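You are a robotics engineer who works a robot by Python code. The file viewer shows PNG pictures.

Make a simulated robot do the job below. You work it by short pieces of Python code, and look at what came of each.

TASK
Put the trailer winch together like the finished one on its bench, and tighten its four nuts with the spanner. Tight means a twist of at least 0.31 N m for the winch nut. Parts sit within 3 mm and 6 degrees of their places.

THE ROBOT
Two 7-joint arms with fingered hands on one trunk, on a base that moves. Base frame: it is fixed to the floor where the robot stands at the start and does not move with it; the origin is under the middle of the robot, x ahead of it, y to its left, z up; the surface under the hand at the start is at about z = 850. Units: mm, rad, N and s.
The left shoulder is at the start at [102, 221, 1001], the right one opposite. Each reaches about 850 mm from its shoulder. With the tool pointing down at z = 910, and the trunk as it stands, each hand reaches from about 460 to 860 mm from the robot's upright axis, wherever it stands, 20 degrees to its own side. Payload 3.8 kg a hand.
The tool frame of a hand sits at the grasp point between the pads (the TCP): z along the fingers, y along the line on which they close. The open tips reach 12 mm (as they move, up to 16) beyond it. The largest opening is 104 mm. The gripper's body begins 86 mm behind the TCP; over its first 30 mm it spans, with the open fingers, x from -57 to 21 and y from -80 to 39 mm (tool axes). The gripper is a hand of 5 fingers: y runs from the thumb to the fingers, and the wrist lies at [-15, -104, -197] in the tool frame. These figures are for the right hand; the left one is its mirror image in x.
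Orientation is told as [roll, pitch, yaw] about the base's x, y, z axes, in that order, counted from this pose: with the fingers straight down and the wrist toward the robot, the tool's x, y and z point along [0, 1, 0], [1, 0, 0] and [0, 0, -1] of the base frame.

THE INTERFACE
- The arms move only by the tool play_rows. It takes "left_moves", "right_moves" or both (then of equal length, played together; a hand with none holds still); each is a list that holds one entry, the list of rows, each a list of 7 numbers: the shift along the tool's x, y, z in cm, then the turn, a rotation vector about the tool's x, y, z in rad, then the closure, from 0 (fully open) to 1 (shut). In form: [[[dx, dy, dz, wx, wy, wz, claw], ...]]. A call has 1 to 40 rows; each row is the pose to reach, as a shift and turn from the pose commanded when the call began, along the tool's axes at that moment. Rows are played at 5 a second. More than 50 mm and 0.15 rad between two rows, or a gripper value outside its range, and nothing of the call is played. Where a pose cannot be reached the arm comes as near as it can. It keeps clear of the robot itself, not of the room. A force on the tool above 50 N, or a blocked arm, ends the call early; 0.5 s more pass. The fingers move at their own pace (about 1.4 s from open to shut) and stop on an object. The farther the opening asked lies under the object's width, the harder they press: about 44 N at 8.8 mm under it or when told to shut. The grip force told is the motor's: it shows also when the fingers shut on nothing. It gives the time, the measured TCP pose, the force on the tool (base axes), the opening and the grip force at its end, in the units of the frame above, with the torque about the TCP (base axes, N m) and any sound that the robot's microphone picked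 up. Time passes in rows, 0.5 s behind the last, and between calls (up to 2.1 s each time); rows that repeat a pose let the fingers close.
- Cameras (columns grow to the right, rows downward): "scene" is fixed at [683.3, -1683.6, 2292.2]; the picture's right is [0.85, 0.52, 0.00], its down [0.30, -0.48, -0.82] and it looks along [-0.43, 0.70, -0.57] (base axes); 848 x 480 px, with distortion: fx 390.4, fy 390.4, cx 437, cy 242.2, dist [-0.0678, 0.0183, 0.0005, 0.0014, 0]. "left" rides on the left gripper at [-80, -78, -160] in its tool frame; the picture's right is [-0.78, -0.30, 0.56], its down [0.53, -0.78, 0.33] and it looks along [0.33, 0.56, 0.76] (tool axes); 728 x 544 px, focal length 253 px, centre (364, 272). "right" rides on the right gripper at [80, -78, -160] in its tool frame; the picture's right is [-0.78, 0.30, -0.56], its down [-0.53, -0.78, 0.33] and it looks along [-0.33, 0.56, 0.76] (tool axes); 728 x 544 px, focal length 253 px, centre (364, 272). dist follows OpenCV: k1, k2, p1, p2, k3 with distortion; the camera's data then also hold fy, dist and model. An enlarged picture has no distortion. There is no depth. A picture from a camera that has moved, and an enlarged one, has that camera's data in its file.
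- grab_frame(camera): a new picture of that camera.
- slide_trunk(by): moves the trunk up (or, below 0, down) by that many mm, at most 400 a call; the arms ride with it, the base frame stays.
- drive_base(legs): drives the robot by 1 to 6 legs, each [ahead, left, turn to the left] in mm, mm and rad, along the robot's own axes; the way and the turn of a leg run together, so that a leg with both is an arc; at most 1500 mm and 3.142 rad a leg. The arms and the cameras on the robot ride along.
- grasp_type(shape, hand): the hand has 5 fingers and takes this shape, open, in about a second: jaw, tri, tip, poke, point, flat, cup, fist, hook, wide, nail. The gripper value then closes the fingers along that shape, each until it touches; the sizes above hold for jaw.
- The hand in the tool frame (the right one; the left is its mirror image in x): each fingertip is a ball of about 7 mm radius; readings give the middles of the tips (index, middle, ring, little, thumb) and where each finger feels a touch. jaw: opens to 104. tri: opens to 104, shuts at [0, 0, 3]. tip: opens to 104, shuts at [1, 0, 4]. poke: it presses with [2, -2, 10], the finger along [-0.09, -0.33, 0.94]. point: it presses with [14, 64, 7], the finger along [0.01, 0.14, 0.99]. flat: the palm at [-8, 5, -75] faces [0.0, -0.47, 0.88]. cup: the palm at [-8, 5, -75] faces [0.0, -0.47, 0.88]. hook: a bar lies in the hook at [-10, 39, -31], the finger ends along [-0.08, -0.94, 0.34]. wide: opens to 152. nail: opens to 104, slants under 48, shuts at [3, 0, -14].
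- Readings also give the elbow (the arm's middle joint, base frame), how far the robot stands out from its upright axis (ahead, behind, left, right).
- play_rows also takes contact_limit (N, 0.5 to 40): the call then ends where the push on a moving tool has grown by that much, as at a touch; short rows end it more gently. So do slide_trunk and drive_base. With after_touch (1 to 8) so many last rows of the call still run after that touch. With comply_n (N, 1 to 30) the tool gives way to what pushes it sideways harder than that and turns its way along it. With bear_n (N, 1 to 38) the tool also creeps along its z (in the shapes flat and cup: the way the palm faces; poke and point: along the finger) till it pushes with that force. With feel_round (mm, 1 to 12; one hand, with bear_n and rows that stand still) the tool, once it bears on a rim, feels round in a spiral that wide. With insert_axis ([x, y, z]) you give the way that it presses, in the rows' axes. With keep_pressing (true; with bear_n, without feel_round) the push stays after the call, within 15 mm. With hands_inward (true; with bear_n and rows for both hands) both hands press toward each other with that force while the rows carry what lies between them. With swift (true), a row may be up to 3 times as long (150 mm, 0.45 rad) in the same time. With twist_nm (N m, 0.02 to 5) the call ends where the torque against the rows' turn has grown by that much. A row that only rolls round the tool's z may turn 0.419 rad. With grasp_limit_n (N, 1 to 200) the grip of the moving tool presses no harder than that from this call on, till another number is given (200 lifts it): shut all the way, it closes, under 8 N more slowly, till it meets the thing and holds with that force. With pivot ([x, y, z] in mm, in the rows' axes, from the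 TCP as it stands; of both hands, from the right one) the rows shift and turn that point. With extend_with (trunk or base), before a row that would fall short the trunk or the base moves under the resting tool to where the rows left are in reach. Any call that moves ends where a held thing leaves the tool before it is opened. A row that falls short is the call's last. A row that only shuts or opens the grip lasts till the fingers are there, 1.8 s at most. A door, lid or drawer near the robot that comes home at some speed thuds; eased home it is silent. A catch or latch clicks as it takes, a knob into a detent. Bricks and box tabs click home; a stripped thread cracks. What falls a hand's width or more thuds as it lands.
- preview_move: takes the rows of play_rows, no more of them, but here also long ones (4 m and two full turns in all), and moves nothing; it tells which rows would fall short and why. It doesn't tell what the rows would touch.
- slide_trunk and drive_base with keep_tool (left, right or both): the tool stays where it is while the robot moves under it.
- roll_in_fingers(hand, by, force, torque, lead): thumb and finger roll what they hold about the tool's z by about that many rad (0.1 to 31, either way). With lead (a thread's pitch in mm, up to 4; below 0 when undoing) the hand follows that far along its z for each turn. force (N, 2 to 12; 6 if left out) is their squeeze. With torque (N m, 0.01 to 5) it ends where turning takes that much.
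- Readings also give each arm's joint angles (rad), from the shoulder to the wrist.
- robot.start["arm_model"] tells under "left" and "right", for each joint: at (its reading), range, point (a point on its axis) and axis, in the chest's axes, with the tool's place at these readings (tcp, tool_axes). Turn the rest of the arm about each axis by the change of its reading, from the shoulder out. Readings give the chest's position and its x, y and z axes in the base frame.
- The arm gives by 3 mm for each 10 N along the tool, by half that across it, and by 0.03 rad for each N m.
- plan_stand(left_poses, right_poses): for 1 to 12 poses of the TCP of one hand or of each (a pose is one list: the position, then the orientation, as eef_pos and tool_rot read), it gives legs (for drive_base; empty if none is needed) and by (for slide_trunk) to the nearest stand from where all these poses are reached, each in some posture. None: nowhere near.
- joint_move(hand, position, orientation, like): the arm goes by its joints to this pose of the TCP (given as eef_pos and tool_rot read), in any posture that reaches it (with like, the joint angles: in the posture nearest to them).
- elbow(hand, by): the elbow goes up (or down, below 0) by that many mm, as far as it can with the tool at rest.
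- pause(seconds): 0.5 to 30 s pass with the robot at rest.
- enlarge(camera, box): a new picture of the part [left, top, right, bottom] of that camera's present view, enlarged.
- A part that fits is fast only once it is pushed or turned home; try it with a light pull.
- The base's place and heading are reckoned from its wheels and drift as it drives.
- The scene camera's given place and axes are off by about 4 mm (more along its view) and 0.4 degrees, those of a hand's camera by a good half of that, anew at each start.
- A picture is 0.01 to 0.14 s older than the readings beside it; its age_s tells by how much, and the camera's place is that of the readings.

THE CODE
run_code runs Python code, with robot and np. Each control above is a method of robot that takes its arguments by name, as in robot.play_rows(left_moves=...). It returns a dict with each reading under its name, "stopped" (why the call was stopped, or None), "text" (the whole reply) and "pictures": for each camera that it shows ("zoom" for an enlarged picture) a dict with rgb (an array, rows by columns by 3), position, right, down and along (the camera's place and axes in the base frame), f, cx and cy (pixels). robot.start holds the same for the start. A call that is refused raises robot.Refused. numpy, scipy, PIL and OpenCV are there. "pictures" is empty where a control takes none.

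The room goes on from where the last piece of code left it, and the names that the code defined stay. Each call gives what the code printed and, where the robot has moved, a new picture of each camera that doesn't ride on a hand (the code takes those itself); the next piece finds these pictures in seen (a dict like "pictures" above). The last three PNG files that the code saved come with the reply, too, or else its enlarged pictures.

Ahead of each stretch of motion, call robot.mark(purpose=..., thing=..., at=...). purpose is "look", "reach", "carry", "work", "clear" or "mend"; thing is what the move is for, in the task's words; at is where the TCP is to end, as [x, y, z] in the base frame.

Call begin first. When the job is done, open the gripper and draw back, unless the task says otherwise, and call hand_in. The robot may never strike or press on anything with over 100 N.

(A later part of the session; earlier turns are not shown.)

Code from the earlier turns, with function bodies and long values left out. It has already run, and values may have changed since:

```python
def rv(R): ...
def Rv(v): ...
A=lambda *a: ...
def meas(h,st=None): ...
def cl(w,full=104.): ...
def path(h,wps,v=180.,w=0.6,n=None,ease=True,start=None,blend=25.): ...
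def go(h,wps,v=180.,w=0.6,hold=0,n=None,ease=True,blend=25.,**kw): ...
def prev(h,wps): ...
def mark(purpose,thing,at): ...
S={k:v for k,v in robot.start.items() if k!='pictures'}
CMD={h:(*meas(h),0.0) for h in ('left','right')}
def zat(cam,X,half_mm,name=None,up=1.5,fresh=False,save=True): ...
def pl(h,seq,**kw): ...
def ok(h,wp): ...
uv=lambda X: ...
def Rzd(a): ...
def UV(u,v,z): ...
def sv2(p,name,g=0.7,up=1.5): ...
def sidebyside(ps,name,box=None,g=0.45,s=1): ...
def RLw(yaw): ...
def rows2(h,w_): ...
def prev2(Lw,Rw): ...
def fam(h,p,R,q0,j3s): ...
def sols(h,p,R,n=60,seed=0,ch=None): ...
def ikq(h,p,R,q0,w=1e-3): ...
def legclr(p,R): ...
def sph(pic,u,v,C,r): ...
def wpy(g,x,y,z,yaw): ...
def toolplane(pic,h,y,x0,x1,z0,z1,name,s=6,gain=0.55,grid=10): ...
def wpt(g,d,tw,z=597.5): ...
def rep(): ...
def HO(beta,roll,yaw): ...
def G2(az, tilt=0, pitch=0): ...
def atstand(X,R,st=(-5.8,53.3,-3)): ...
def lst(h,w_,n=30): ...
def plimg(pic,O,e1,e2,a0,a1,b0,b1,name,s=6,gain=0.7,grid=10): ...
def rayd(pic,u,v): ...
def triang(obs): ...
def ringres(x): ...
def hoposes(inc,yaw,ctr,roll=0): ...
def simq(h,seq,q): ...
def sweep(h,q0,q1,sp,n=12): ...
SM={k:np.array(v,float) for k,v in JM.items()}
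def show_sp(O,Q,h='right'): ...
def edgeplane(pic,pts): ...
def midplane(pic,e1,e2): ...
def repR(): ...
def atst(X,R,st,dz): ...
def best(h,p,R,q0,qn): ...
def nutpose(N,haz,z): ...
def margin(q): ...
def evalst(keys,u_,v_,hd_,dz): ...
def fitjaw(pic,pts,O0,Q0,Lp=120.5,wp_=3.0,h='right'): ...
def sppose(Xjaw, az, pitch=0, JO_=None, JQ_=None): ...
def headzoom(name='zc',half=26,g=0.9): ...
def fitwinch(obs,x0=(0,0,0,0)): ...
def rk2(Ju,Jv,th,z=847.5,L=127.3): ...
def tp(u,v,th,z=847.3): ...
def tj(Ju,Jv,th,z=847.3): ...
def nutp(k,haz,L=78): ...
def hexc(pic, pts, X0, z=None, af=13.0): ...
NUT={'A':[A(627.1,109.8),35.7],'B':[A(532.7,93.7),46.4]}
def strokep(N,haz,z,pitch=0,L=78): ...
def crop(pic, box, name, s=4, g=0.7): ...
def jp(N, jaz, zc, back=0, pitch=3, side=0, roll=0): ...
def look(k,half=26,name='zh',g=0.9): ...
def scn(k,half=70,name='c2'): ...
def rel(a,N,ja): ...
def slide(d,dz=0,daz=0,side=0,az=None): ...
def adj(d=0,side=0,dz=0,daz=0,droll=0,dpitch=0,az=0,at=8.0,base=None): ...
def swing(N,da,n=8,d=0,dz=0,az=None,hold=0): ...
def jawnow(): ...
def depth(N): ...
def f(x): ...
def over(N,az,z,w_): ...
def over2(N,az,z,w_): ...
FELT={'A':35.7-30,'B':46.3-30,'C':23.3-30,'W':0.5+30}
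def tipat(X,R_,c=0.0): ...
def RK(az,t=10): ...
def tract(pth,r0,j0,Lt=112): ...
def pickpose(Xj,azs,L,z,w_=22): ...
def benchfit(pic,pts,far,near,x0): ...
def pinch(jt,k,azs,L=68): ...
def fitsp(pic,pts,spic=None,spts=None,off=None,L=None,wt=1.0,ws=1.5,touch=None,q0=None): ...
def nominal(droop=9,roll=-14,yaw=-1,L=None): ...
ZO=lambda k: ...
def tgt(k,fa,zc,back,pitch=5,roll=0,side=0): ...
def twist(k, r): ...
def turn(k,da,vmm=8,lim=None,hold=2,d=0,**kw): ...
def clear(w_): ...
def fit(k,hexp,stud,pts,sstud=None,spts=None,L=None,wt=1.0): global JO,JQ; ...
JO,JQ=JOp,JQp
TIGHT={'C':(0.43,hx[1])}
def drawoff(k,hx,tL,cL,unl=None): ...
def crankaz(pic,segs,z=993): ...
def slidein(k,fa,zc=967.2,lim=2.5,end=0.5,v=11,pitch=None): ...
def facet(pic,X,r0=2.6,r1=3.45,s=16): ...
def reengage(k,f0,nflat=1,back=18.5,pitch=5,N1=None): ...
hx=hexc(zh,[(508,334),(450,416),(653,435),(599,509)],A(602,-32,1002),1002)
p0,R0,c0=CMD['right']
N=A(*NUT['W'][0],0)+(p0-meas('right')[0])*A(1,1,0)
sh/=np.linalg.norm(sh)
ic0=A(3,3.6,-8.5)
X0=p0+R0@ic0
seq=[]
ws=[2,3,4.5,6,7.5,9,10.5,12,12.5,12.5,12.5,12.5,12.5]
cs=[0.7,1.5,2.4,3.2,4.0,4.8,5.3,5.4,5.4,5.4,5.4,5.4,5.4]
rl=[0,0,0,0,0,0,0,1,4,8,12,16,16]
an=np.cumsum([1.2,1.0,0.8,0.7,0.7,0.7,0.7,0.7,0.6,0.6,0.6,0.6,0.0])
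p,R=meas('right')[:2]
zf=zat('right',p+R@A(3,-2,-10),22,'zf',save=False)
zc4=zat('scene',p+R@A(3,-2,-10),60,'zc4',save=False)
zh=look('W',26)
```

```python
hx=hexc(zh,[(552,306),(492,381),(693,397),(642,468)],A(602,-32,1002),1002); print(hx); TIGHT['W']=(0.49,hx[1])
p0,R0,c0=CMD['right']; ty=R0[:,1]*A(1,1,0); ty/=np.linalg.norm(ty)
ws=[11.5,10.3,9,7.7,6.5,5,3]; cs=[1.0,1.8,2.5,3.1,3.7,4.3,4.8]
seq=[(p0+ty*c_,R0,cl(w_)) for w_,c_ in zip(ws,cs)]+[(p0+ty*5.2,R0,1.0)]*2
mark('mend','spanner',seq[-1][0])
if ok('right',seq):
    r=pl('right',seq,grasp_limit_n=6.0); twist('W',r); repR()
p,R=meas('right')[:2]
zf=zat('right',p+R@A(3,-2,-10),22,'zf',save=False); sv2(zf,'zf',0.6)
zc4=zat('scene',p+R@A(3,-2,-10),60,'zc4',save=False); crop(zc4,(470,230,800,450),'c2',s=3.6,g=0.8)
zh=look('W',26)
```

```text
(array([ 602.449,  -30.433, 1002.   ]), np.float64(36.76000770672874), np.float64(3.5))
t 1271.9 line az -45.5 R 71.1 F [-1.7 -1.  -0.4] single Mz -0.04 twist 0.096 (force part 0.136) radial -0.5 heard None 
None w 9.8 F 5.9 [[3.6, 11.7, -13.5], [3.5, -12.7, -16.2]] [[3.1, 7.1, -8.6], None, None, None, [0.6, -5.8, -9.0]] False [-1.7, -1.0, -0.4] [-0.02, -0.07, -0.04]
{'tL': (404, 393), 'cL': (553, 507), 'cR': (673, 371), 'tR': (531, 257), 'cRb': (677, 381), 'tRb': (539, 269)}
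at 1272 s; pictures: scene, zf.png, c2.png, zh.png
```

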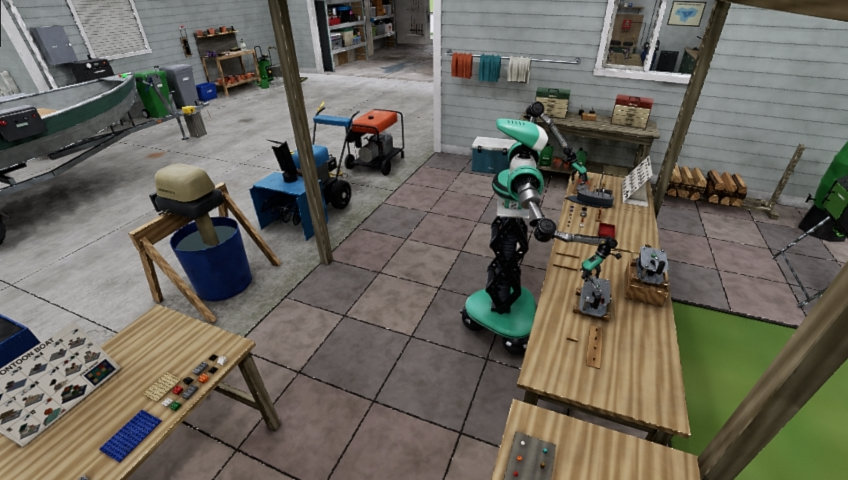

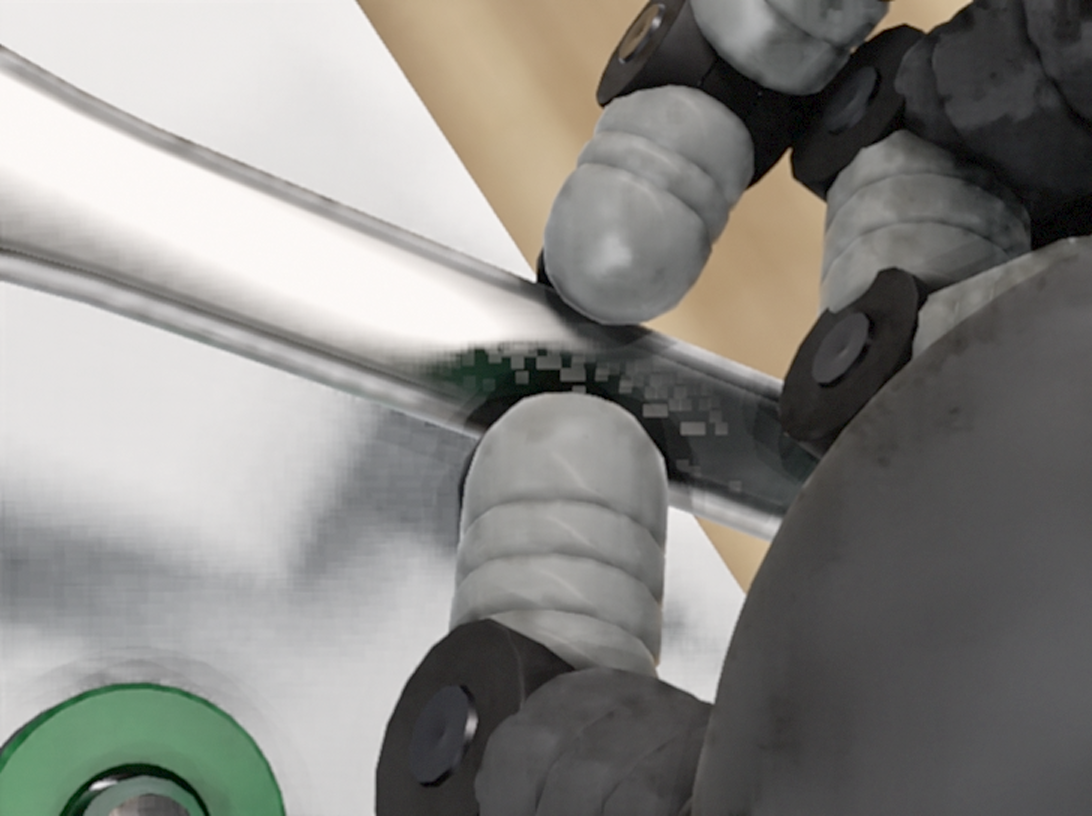

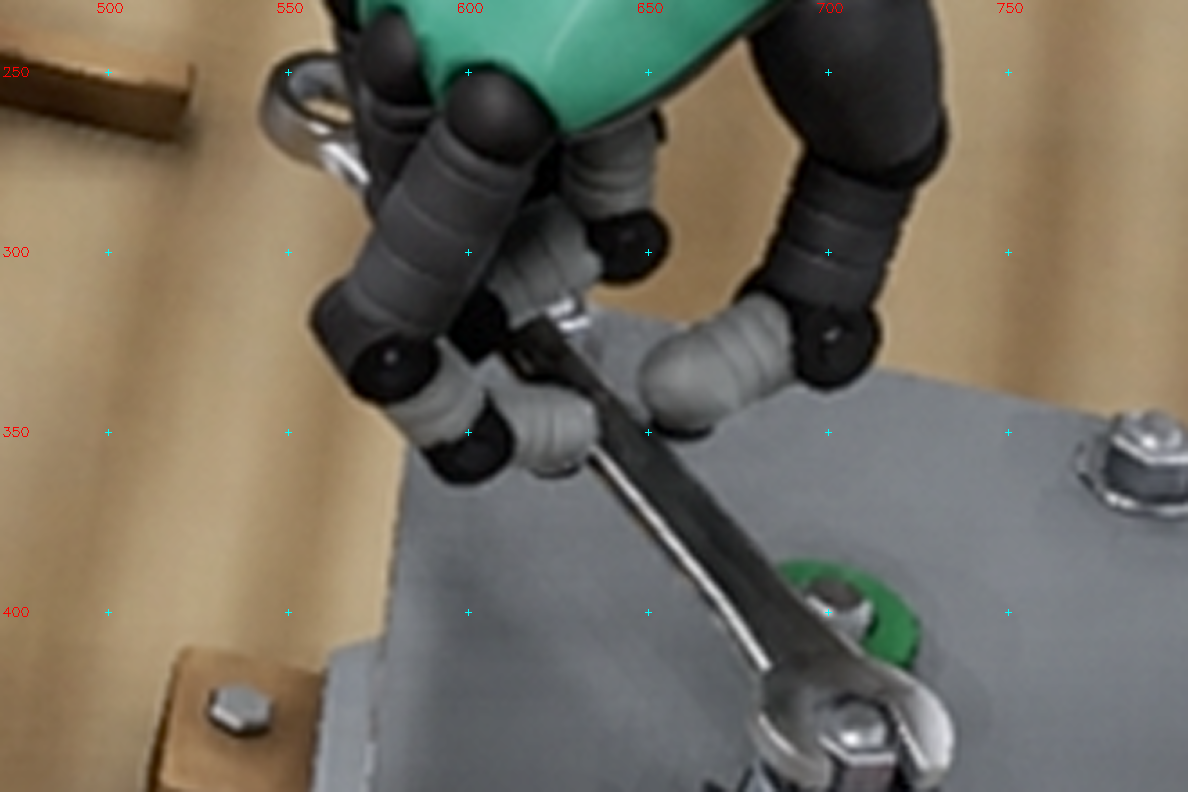

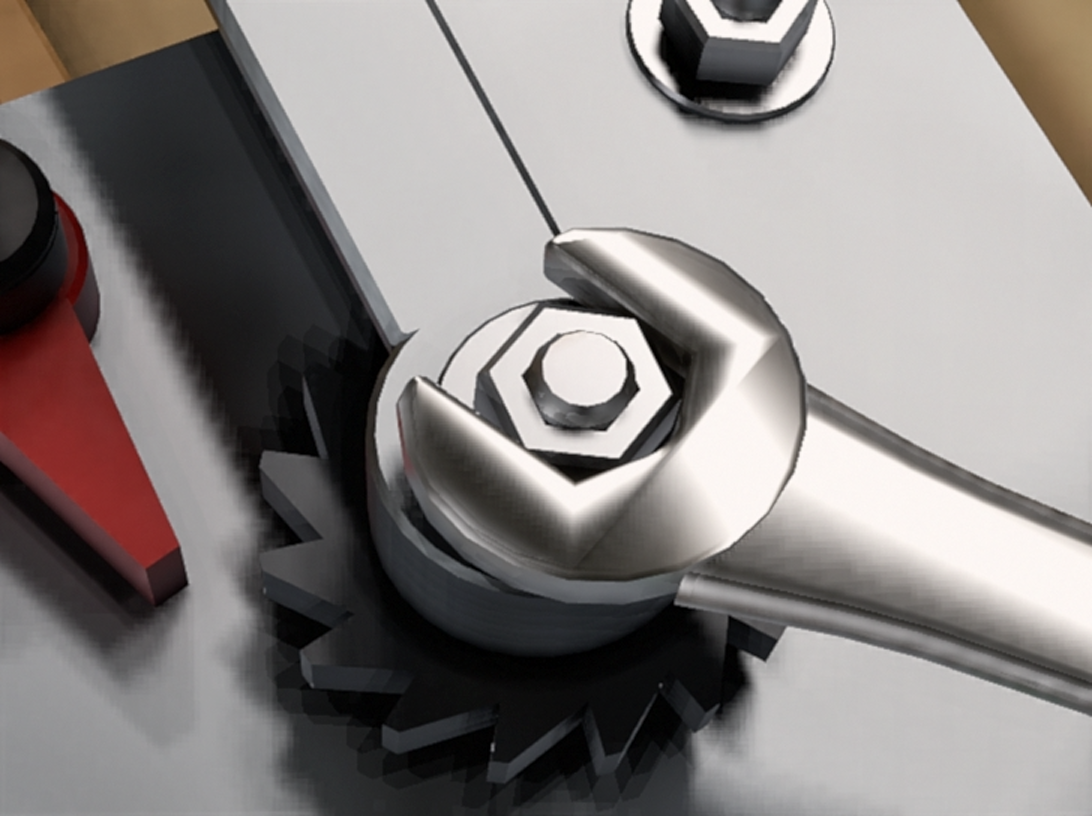

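```python
fa=fit('W',[(537,302),(477,380),(678,396),(627,466)],(582,369),dict(tL=(420,377),cL=(576,485),cR=(692,352),tR=(553,240),tRb=(547,272)),L=68)
hx=(A(*NUT['W'][0],1002),NUT['W'][1])
f0=drawoff('W',hx,(420,377),(576,485))
p,R=meas('right')[:2]
zh=look('W',26); zc3=scn('W')
zc4=zat('scene',p+R@A(3,-2,-10),60,'zc4',save=False); crop(zc4,(470,230,800,450),'c3',s=3.6,g=0.8)
```

```text
res [ 0.2 -1.4 -0.  -0.3  1.3  0.9 -2.3  2.6  0.8 -1.7  0.   0.   0.1  0.6 -0.4] off [0. 0.]
jaw in tool [69.6 -3.2  4.9] droop 14.3 yaw -3.6 roll -4.9
world jaw [ 602.1  -29.7 1004. ] jaw az -59.0  jaw pitch(down) 3.5  jaw roll(left up) -2.2
nut [ 602.6  -30.7 1002. ] visible edges 36.9 felt -53.1 res 4.9 stud [ 602.6  -31.  1005. ]
tL [   9.5    6.1 1003.2] tLb [  9.2   6.  998.8] tR [   8.1   -7.6 1003.7] tRb [  7.8  -7.8 999.3] cL [  -4.4    7.4 1004. ] cR [  -5.7   -6.1 1004.5] 
jaw seen -57.9, by the hand -59.0, felt flats -53.1
unload 5.1
None w 9.0 F 6.2 [[3.2, 12.0, -13.1], [3.5, -12.4, -15.5]] [[2.4, 6.8, -8.7], None, None, None, [1.9, -6.4, -8.0]] False [-0.2, 0.5, -1.0] [0.01, 0.02, 0.01]
{'tL': (496, 446), 'cL': (654, 558), 'cR': (775, 425), 'tR': (627, 315), 'cRb': (773, 446), 'tRb': (628, 338)}
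stud pred [720.8 374.4] crop origin 640 329
at 1273 s; pictures: scene, zh.png, c2.png, c3.png
```

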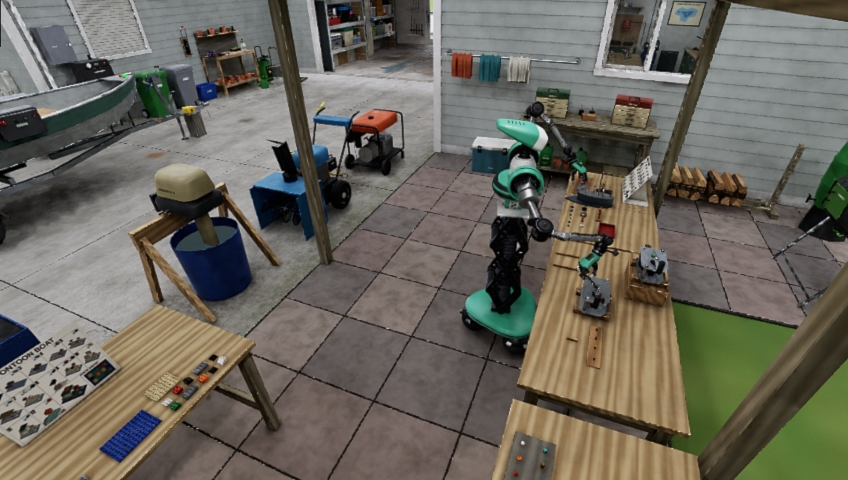

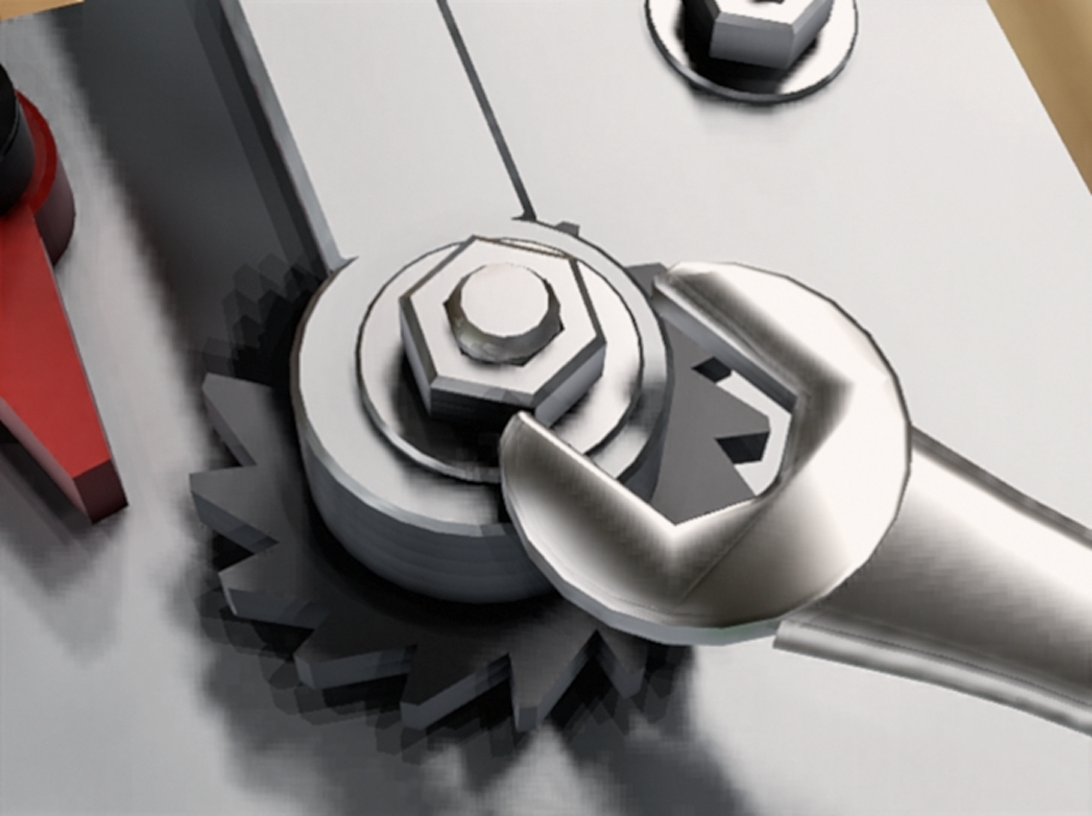

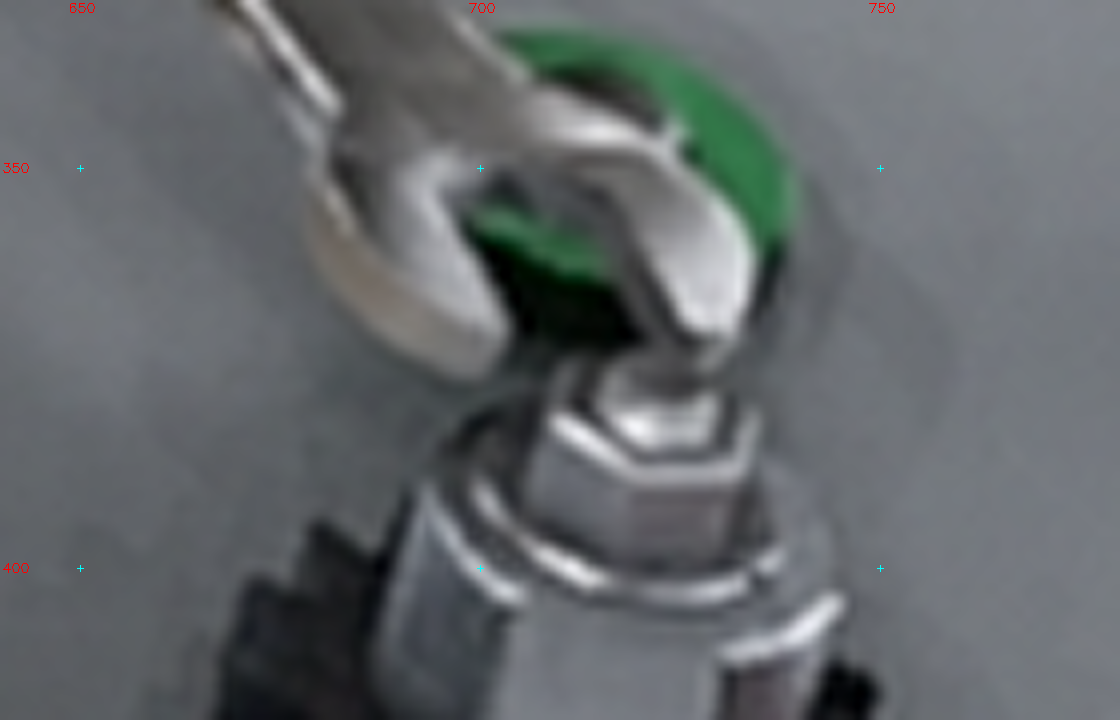

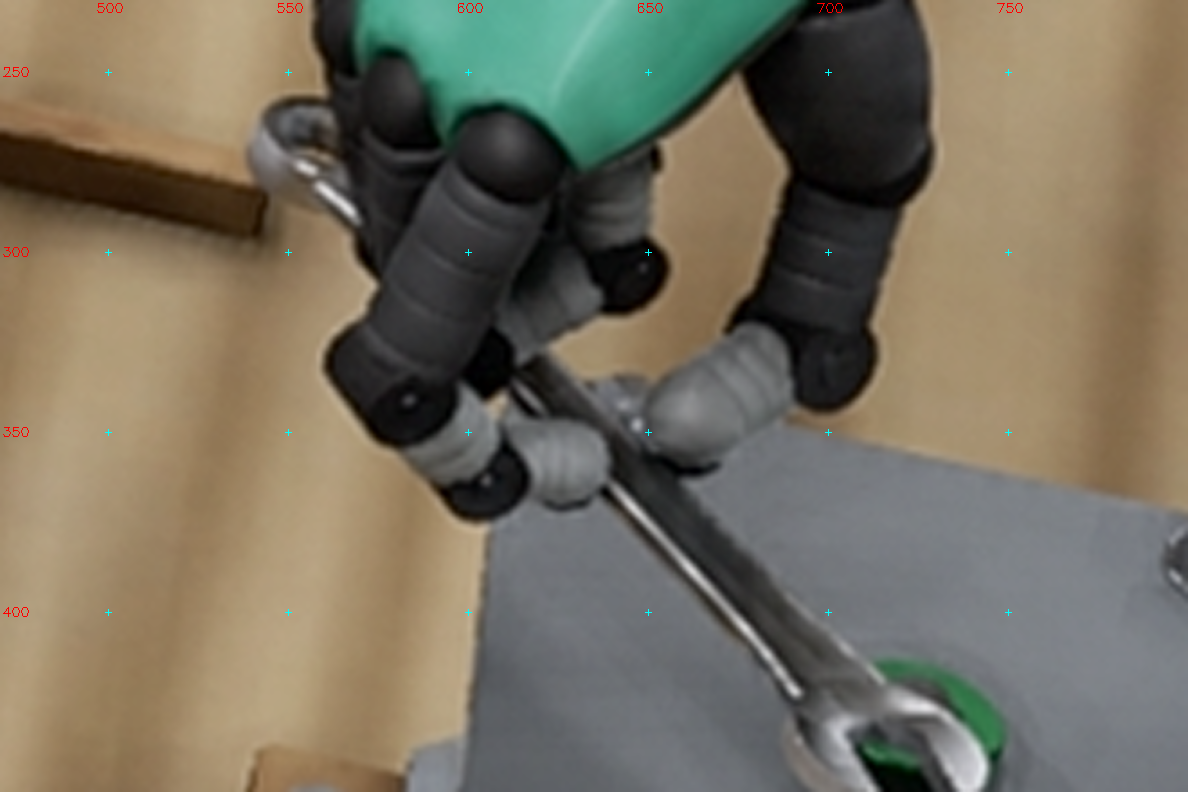

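```python
print('crank',crankaz(zh,[((338,258),(232,0)),((522,212),(439,0))]))
p0,R0,c0=CMD['right']
Rs=G2(25,90); T=UV(412,-70,868)
R1=Rv(0.3*rv(Rs@R0.T))@R0; R2=Rv(0.75*rv(Rs@R0.T))@R0
wp=[(UV(490,-62,1000),R1,1.0),(UV(425,-66,975),R2,1.0),(UV(413,-70,915),Rs,1.0),(T,Rs,1.0)]
for w_ in wp: X=w_[0]+w_[1]@JO; Y=w_[0]+w_[1]@(JO+JQ@SM['ringT']); print(uv(X).round(),X[2].round(),uv(Y).round(),Y[2].round())
mark('mend','spanner',A(T[0],T[1],843))
if ok('right',wp):
    r=go('right',wp,v=95,w=0.6,blend=20); repR()
    if not r['stopped']:
        r=go('right',[(A(T[0],T[1],840),Rs,1.0)],v=22,ease=False,contact_limit=2.5); print(meas('right')[0]); repR()
p,R=meas('right')[:2]
zs=zat('right',p+R@A(40,0,-10),60,'zs')
zA=zat('right',A(627,110,968),16,'zA'); zB=zat('right',A(533,94,968),16,'zB')
```

```text
crank [np.float64(-83.0), np.float64(-84.7)]
[550. -97.] 1005.0 [420. -25.] 1023.0
[495. -65.] 974.0 [348. -69.] 1004.0
[479. -49.] 910.0 [342. -95.] 948.0
[478. -49.] 863.0 [341. -95.] 901.0
None w 8.6 F 5.7 [[3.2, 12.0, -13.1], [3.2, -11.2, -16.5]] [[1.9, 8.2, -7.7], None, None, None, [0.5, -6.0, -9.0]] False [0.6, -0.3, -0.4] [-0.03, 0.03, 0.02]
[417.8   1.9 844.3]
stopped in row 7 (right hand): the force on the tool changed by as much as was asked; the commanded pose now lies on the row's line, as far along as the tool got w 9.4 F 6.3 [[2.8, 12.2, -14.2], [3.2, -11.5, -15.5]] [[0.7, 7.3, -10.6], None, None, None, [1.0, -6.2, -8.7]] False [1.2, -0.7, -0.8] [-0.01, -0.04, -0.01]
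at 1279 s; pictures: scene, zs.png, zA.png, zB.png
```

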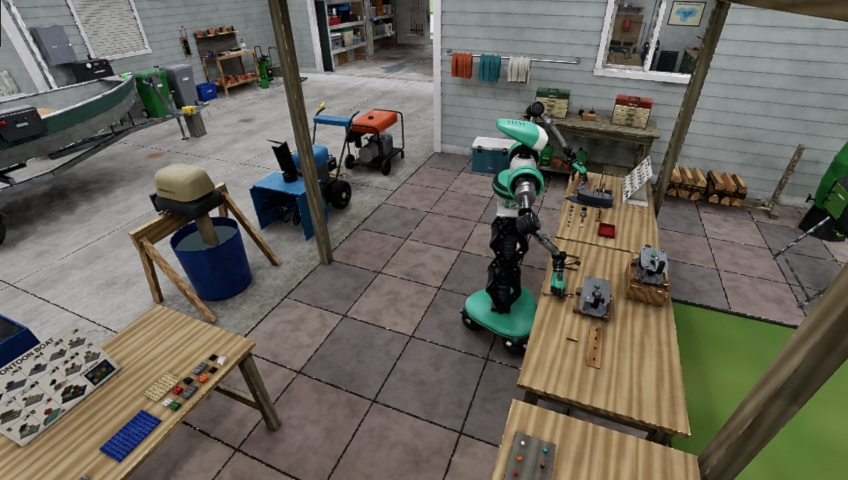

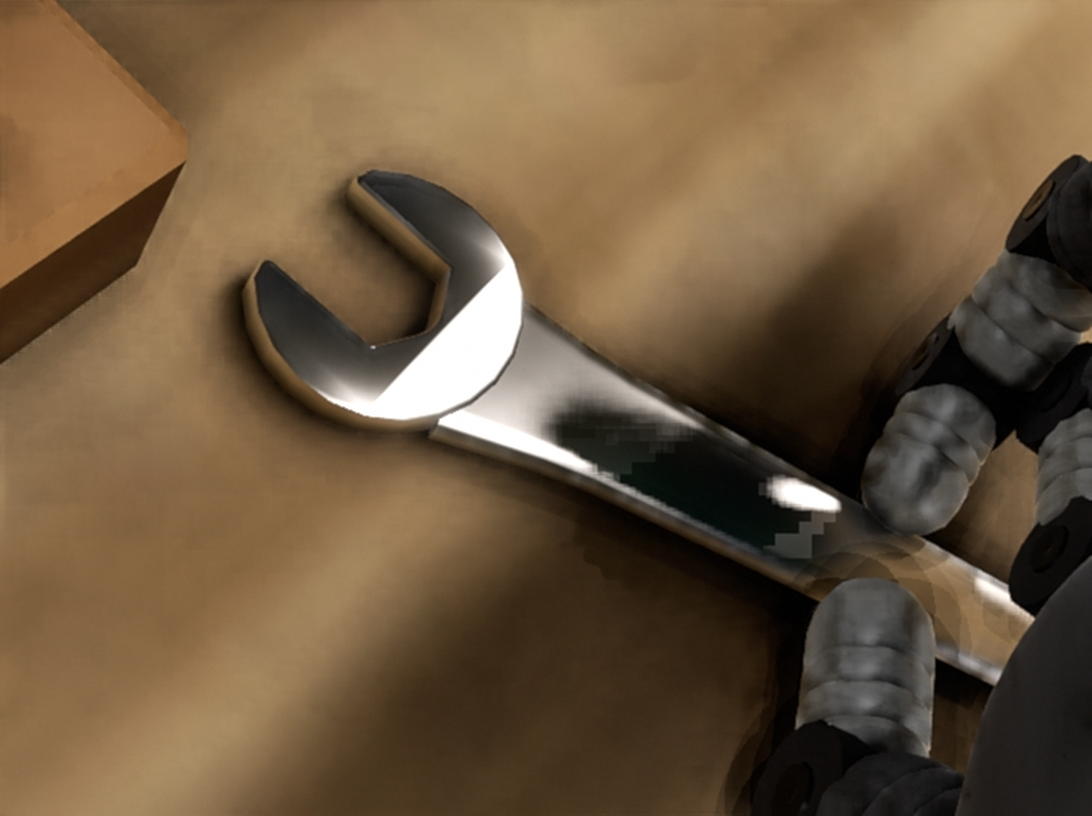

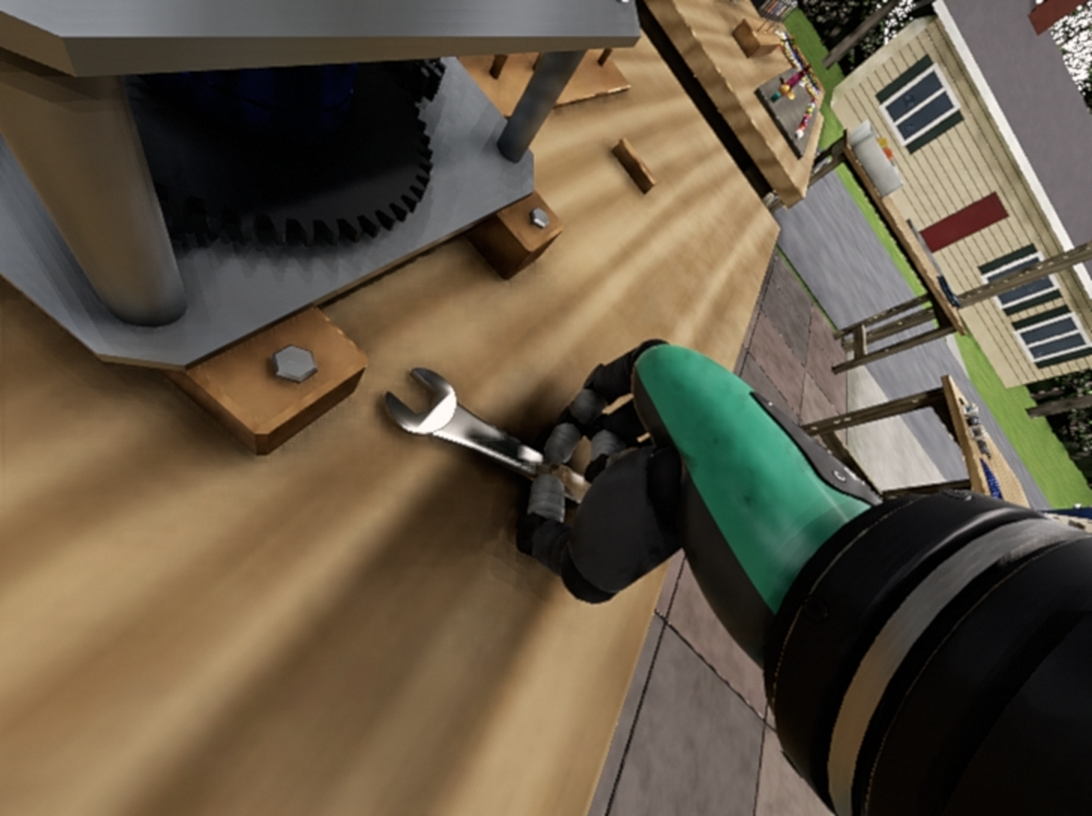

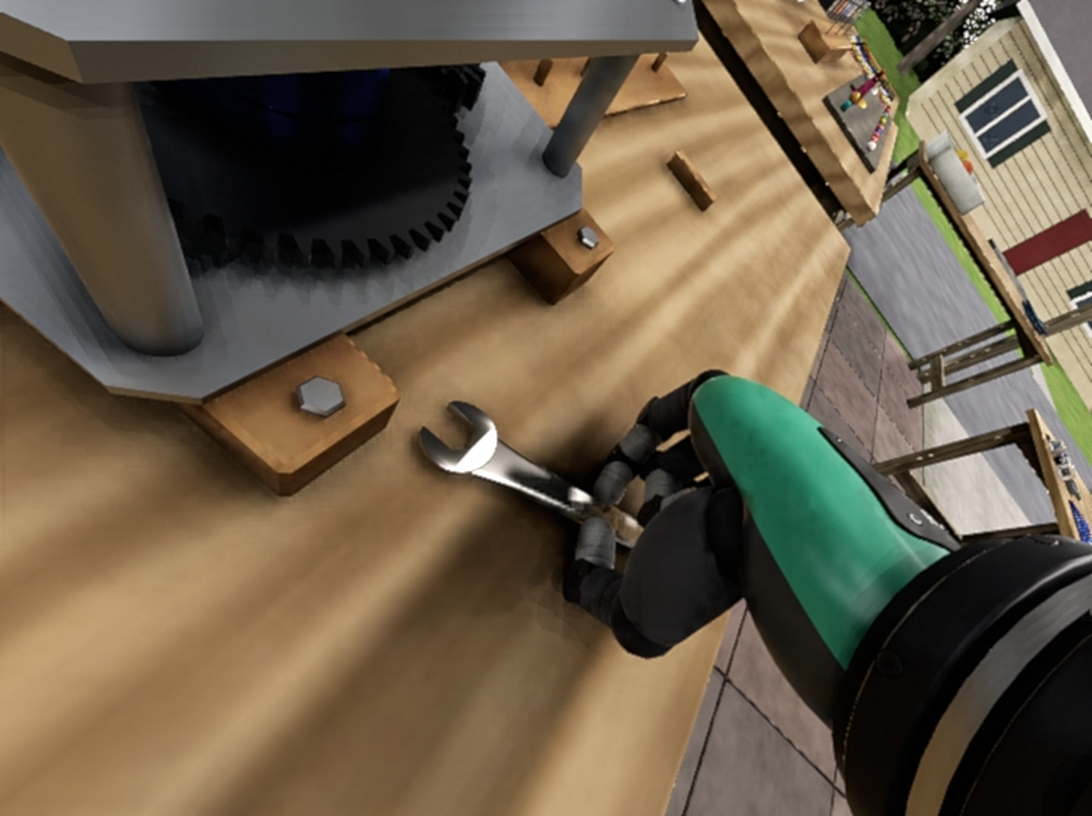

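```python
jt,k,azs,Oj,jaz=benchfit(zs,dict(tL=(269,261),cL=(373,348),cR=(450,267),tR=(359,180)),[(700,414),(780,461),(855,503),(1000,585)],[(680,528),(750,565),(815,600),(985,682)],[485,30,12])
p0,R0,c0=CMD['right']; LP=68.0
azs=0.5*(azs+jaz+15); Rs=G2(azs,90); x=jt[0]-LP; T=p0+R0@A(x,np.polyval(k,x),0)-Rs@A(4.6,-1.3,0); T[2]=p0[2]
print(azs,T-p0)
mark('mend','spanner',T)
r=pl('right',[(p0,R0,cl(20)),(T,Rs,cl(20))]); repR()
r=pl('right',[(T+A(0,0,-1),Rs,cl(20))]*2+[(T+A(0,0,-1),Rs,1.0)]*3,bear_n=3,grasp_limit_n=6.0); print(meas('right')[0]); repR()
p,R=meas('right')[:2]
zs=zat('right',p+R@A(40,0,-10),60,'zs')
```

```text
jaw [482.   34.   13.4] [ 1.2 -1.9  0.3 -0.6  0.9  1.  -2.5  1.7] in tool [ 71.7  -2.2 -11.8] mid line [-0.063  0.904] at jaw -3.6 shank az 28.4
28.36676142341989 [ 0.226 -2.363  0.   ]
None w 19.5 F 0.0 [[2.1, 16.6, -13.0], [2.4, -17.6, -14.4]] no touch False [0.2, 0.9, -0.3] [0.02, 0.03, -0.01]
[419.4   0.5 843.7]
None w 9.2 F 5.1 [[2.8, 10.7, -14.4], [3.5, -13.0, -14.8]] [[3.9, 7.3, -11.4], None, None, None, [3.2, -8.3, -11.5]] False [0.7, -0.4, 3.8] [0.04, 0.03, 0.04]
at 1283 s; pictures: scene, zs.png
```

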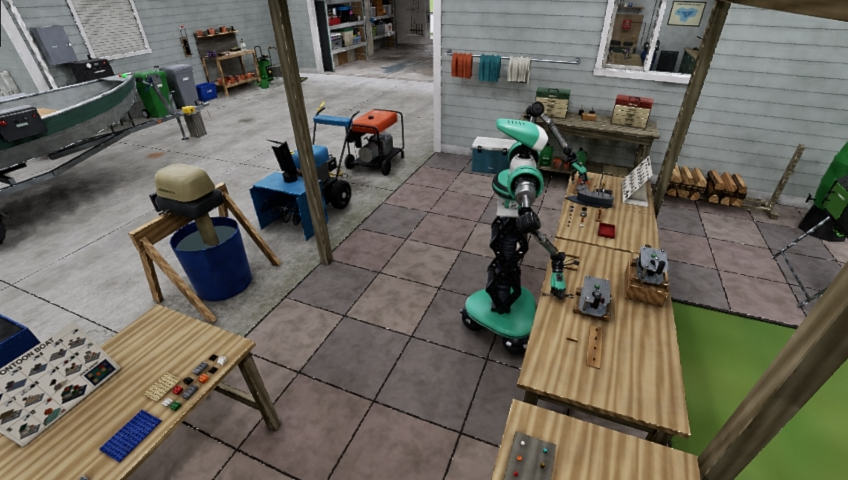

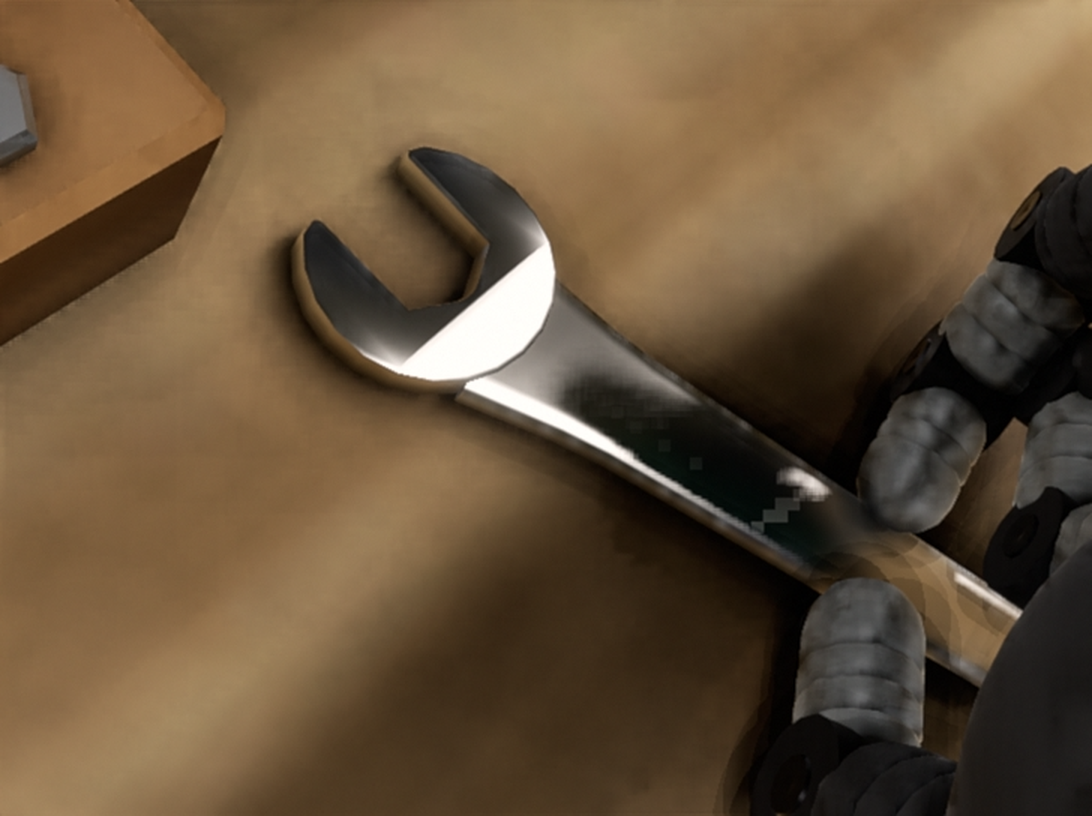

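```python
JO,JQ=nominal(droop=12,roll=-13.5,yaw=0.5,L=67.3); print(JO)
p0,R0,c0=CMD['right']
for k_,pt in (('B',5),('A',9)):
    for jz in (70,15,-20,-50,-62,-72):
        print(k_,jz,prev('right',[(A(p0[0],p0[1],990),R0,1),jp(NUT[k_][0],min(jz,10),985,pitch=pt),jp(NUT[k_][0],jz,967.3,pitch=pt)]).split('\n')[0][:170])
N=NUT['B'][0]; jb=FELT['B']
pre=jp(N,jb,972,back=21,pitch=5); mid=jp(N,jb-1,974,back=52,pitch=5,side=-18)
ps=[(A(p0[0],p0[1],z),R0,1.0) for z in (848,856,864,873)]
wp=[(A(p0[0]-3,p0[1]+6,915),Rv(0.5*rv(mid[1]@R0.T))@R0,1.0),mid,jp(N,jb,976,back=32,pitch=5),pre]
for w_ in wp: print(w_[0].round(1),uv(w_[0]+w_[1]@JO),(w_[0]+w_[1]@JO)[2].round(1))
ps+=path('right',wp,80,0.5,start=ps[-1],blend=15)
print(prev('right',ps).split('\n')[0])
```

```text
[70.988 -2.363  2.777]
B 70 every row is in reach
B 15 every row is in reach
B -20 every row is in reach
B -50 every row is in reach
B -62 every row is in reach
B -72 every row is in reach
A 70 every row is in reach
A 15 every row is in reach
A -20 every row is in reach
A -50 every row is in reach
A -62 every row is in reach
A -72 every row is in reach
[415.2   6.4 915. ] [476.524 -40.934] 916.9
[426.3  27.1 970.3] [491.002 -22.93 ] 976.7
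[441.7  48.1 972.3] [509.309  -3.711] 978.7
[452.2  51.2 968.3] [520.243  -2.504] 974.7
every row is in reach
at 1283 s; pictures: scene
```

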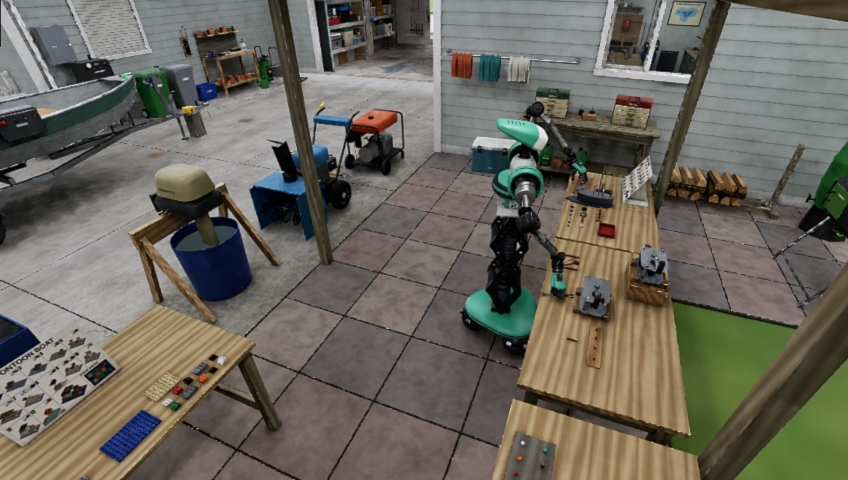

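```python
import inspect
for w_ in ps: print(w_[0].round(1), w_[2])
mark('carry','spanner',pre[0])
if ok('right',ps):
    r=pl('right',ps); repR()
    zh=look('B',26); zc3=scn('B')
```

```text
[418.2   0.4 848. ] 1.0
[418.2   0.4 856. ] 1.0
[418.2   0.4 864. ] 1.0
[418.2   0.4 873. ] 1.0
[418.    0.8 875.8] 1.0
[417.4   2.  884.2] 1.0
[416.4   3.9 897.8] 1.0
[416.2   6.7 912.4] 1.0
[417.6  10.8 926.6] 1.0
[420.3  15.9 940.5] 1.0
[423.1  21.1 954.3] 1.0
[427.2  27.8 965.4] 1.0
[434.   37.3 970.9] 1.0
[443.   46.6 970.9] 1.0
[449.7  50.5 969.2] 1.0
[452.2  51.2 968.3] 1.0
None w 6.8 F 6.0 [[3.7, 8.8, -13.5], [3.7, -12.7, -14.0]] [[4.8, 4.1, -13.1], None, None, None, [1.0, -8.4, -6.0]] False [-0.4, 0.6, -1.1] [-0.01, 0.01, 0.02]
{'tL': (496, 474), 'cL': (643, 597), 'cR': (773, 468), 'tR': (634, 345), 'cRb': (773, 482), 'tRb': (637, 363)}
stud pred [714.2 373. ] crop origin 634 327
at 1287 s; pictures: scene, zh.png, c2.png
```

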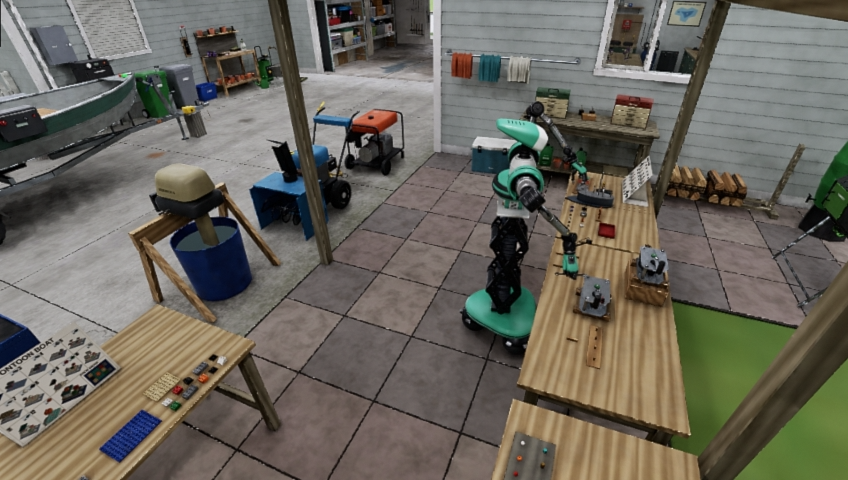

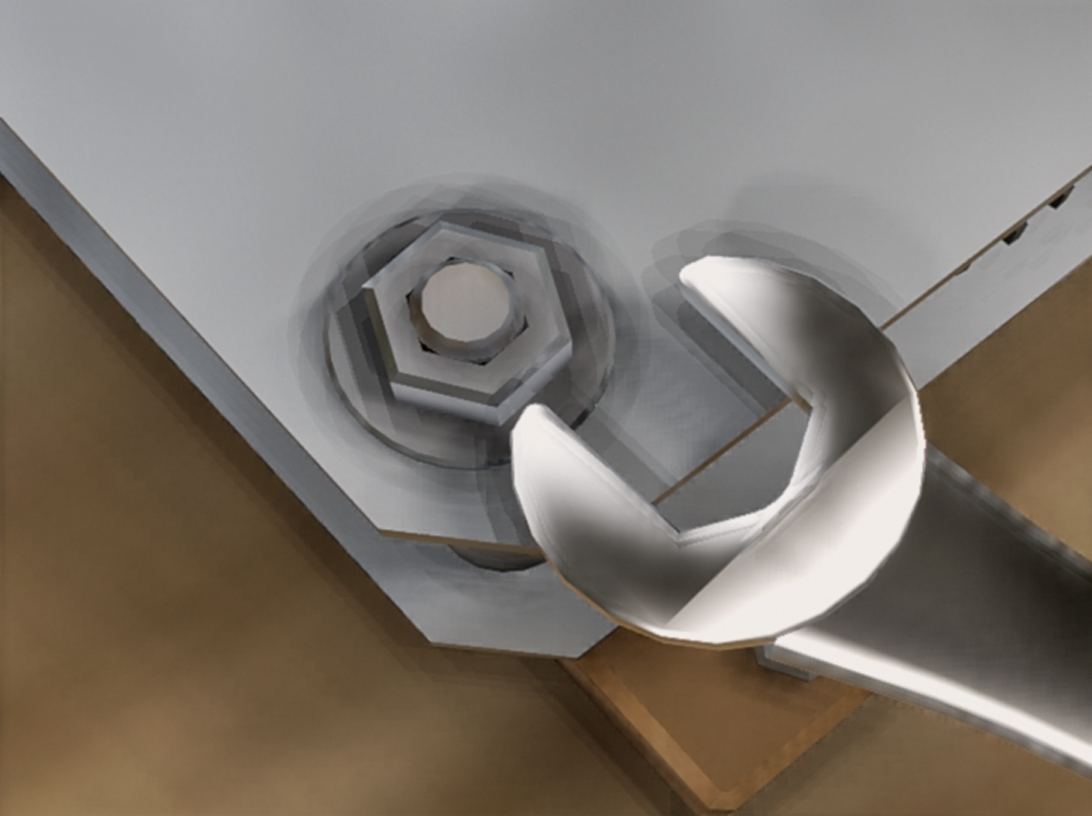

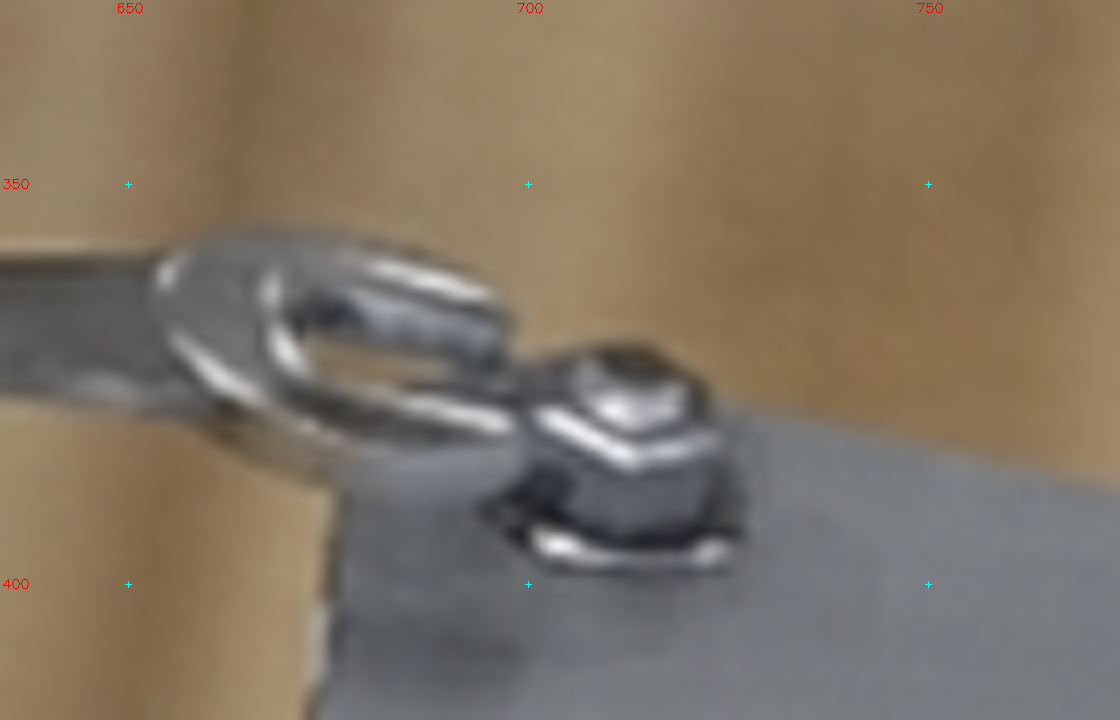

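```python
crop(zh,(340,200,600,440),'c1',s=4,g=0.9)
crop(zh,(490,240,850,560),'c3',s=3,g=0.9)
print(SM)
print(S['text'][:1500])
```

```text
{'tL': array([10. ,  6.9,  0. ]), 'cL': array([-3.925,  6.768,  0.   ]), 'cR': array([-3.875, -6.768,  0.   ]), 'tR': array([10. , -6.9,  0. ]), 'sL': array([-12.348,  10.779,   0.   ]), 'ringT': array([-144.889,  -38.823,    1.25 ]), 'ringB': array([-144.406,   38.693,   -6.75 ]), 'cRb': array([-3.875, -6.768, -4.4  ]), 'tRb': array([10. , -6.9, -4.4]), 'cLb': array([-3.925,  6.768, -4.4  ]), 'tLb': array([10. ,  6.9, -4.4])}
time: 1287.0
left_eef_pos: [261.4, 759.9, 1170.8]
left_tool_rot: [0.0, -0.004, -0.055]
left_wrist_force: [0.7, -0.5, -0.2]
left_wrist_torque: [-0.01, -0.02, -0.01]
left_gripper_width: 36.1
left_gripper_force: 0.1
left_shape: tri
left_fingertips: [[-8.3, 23.6, 2.9], [7.7, 24.5, 4.5], [24.9, -7.1, -55.0], [35.4, -7.8, -60.8], [-0.4, -26.0, 3.6]]
left_joint angles: [-0.075, 2.56, -0.187, 2.354, -0.709, 0.124, 2.983]
left_elbow: [-86.1, 764.3, 1588.1]
right_eef_pos: [452.5, 51.5, 968.3]
right_tool_rot: [0.118, 0.262, -1.038]
right_wrist_force: [-0.4, 0.6, -1.1]
right_wrist_torque: [-0.01, 0.01, 0.02]
right_gripper_width: 6.8
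right_gripper_force: 6.0
right_shape: nail
right_fingertips: [[3.7, 8.8, -13.5], [-9.0, -2.1, -59.0], [-25.3, -4.7, -64.1], [-36.8, -4.7, -69.7], [3.7, -12.7, -14.0]]
right_touch: [[4.8, 4.1, -13.1], -, -, -, [1.0, -8.4, -6.0]]
right_joint angles: [0.042, 1.873, -0.785, 2.11, 0.932, -0.878, 2.29]
right_elbow: [218.5, -76.1, 1416.5]
right joints allow a turn about the tool's z of: [1.571, -6.283]
trunk travel left (down, up): [-420.0, 37.0]
robot x, y, heading: [3.5, 379.8, 0.376]
stands out: [444.0, 370.0, 459.0, 574.0]
chest position: [-24.2, 374.0, 1350.5]
chest axes: [[0.9283, 0.3718, -0.0045], [-0.3718, 0.9283, 0.0001], [0.0042, 0.0015, 1.0]]
at 1287 s; pictures: c1.png, c3.png
```

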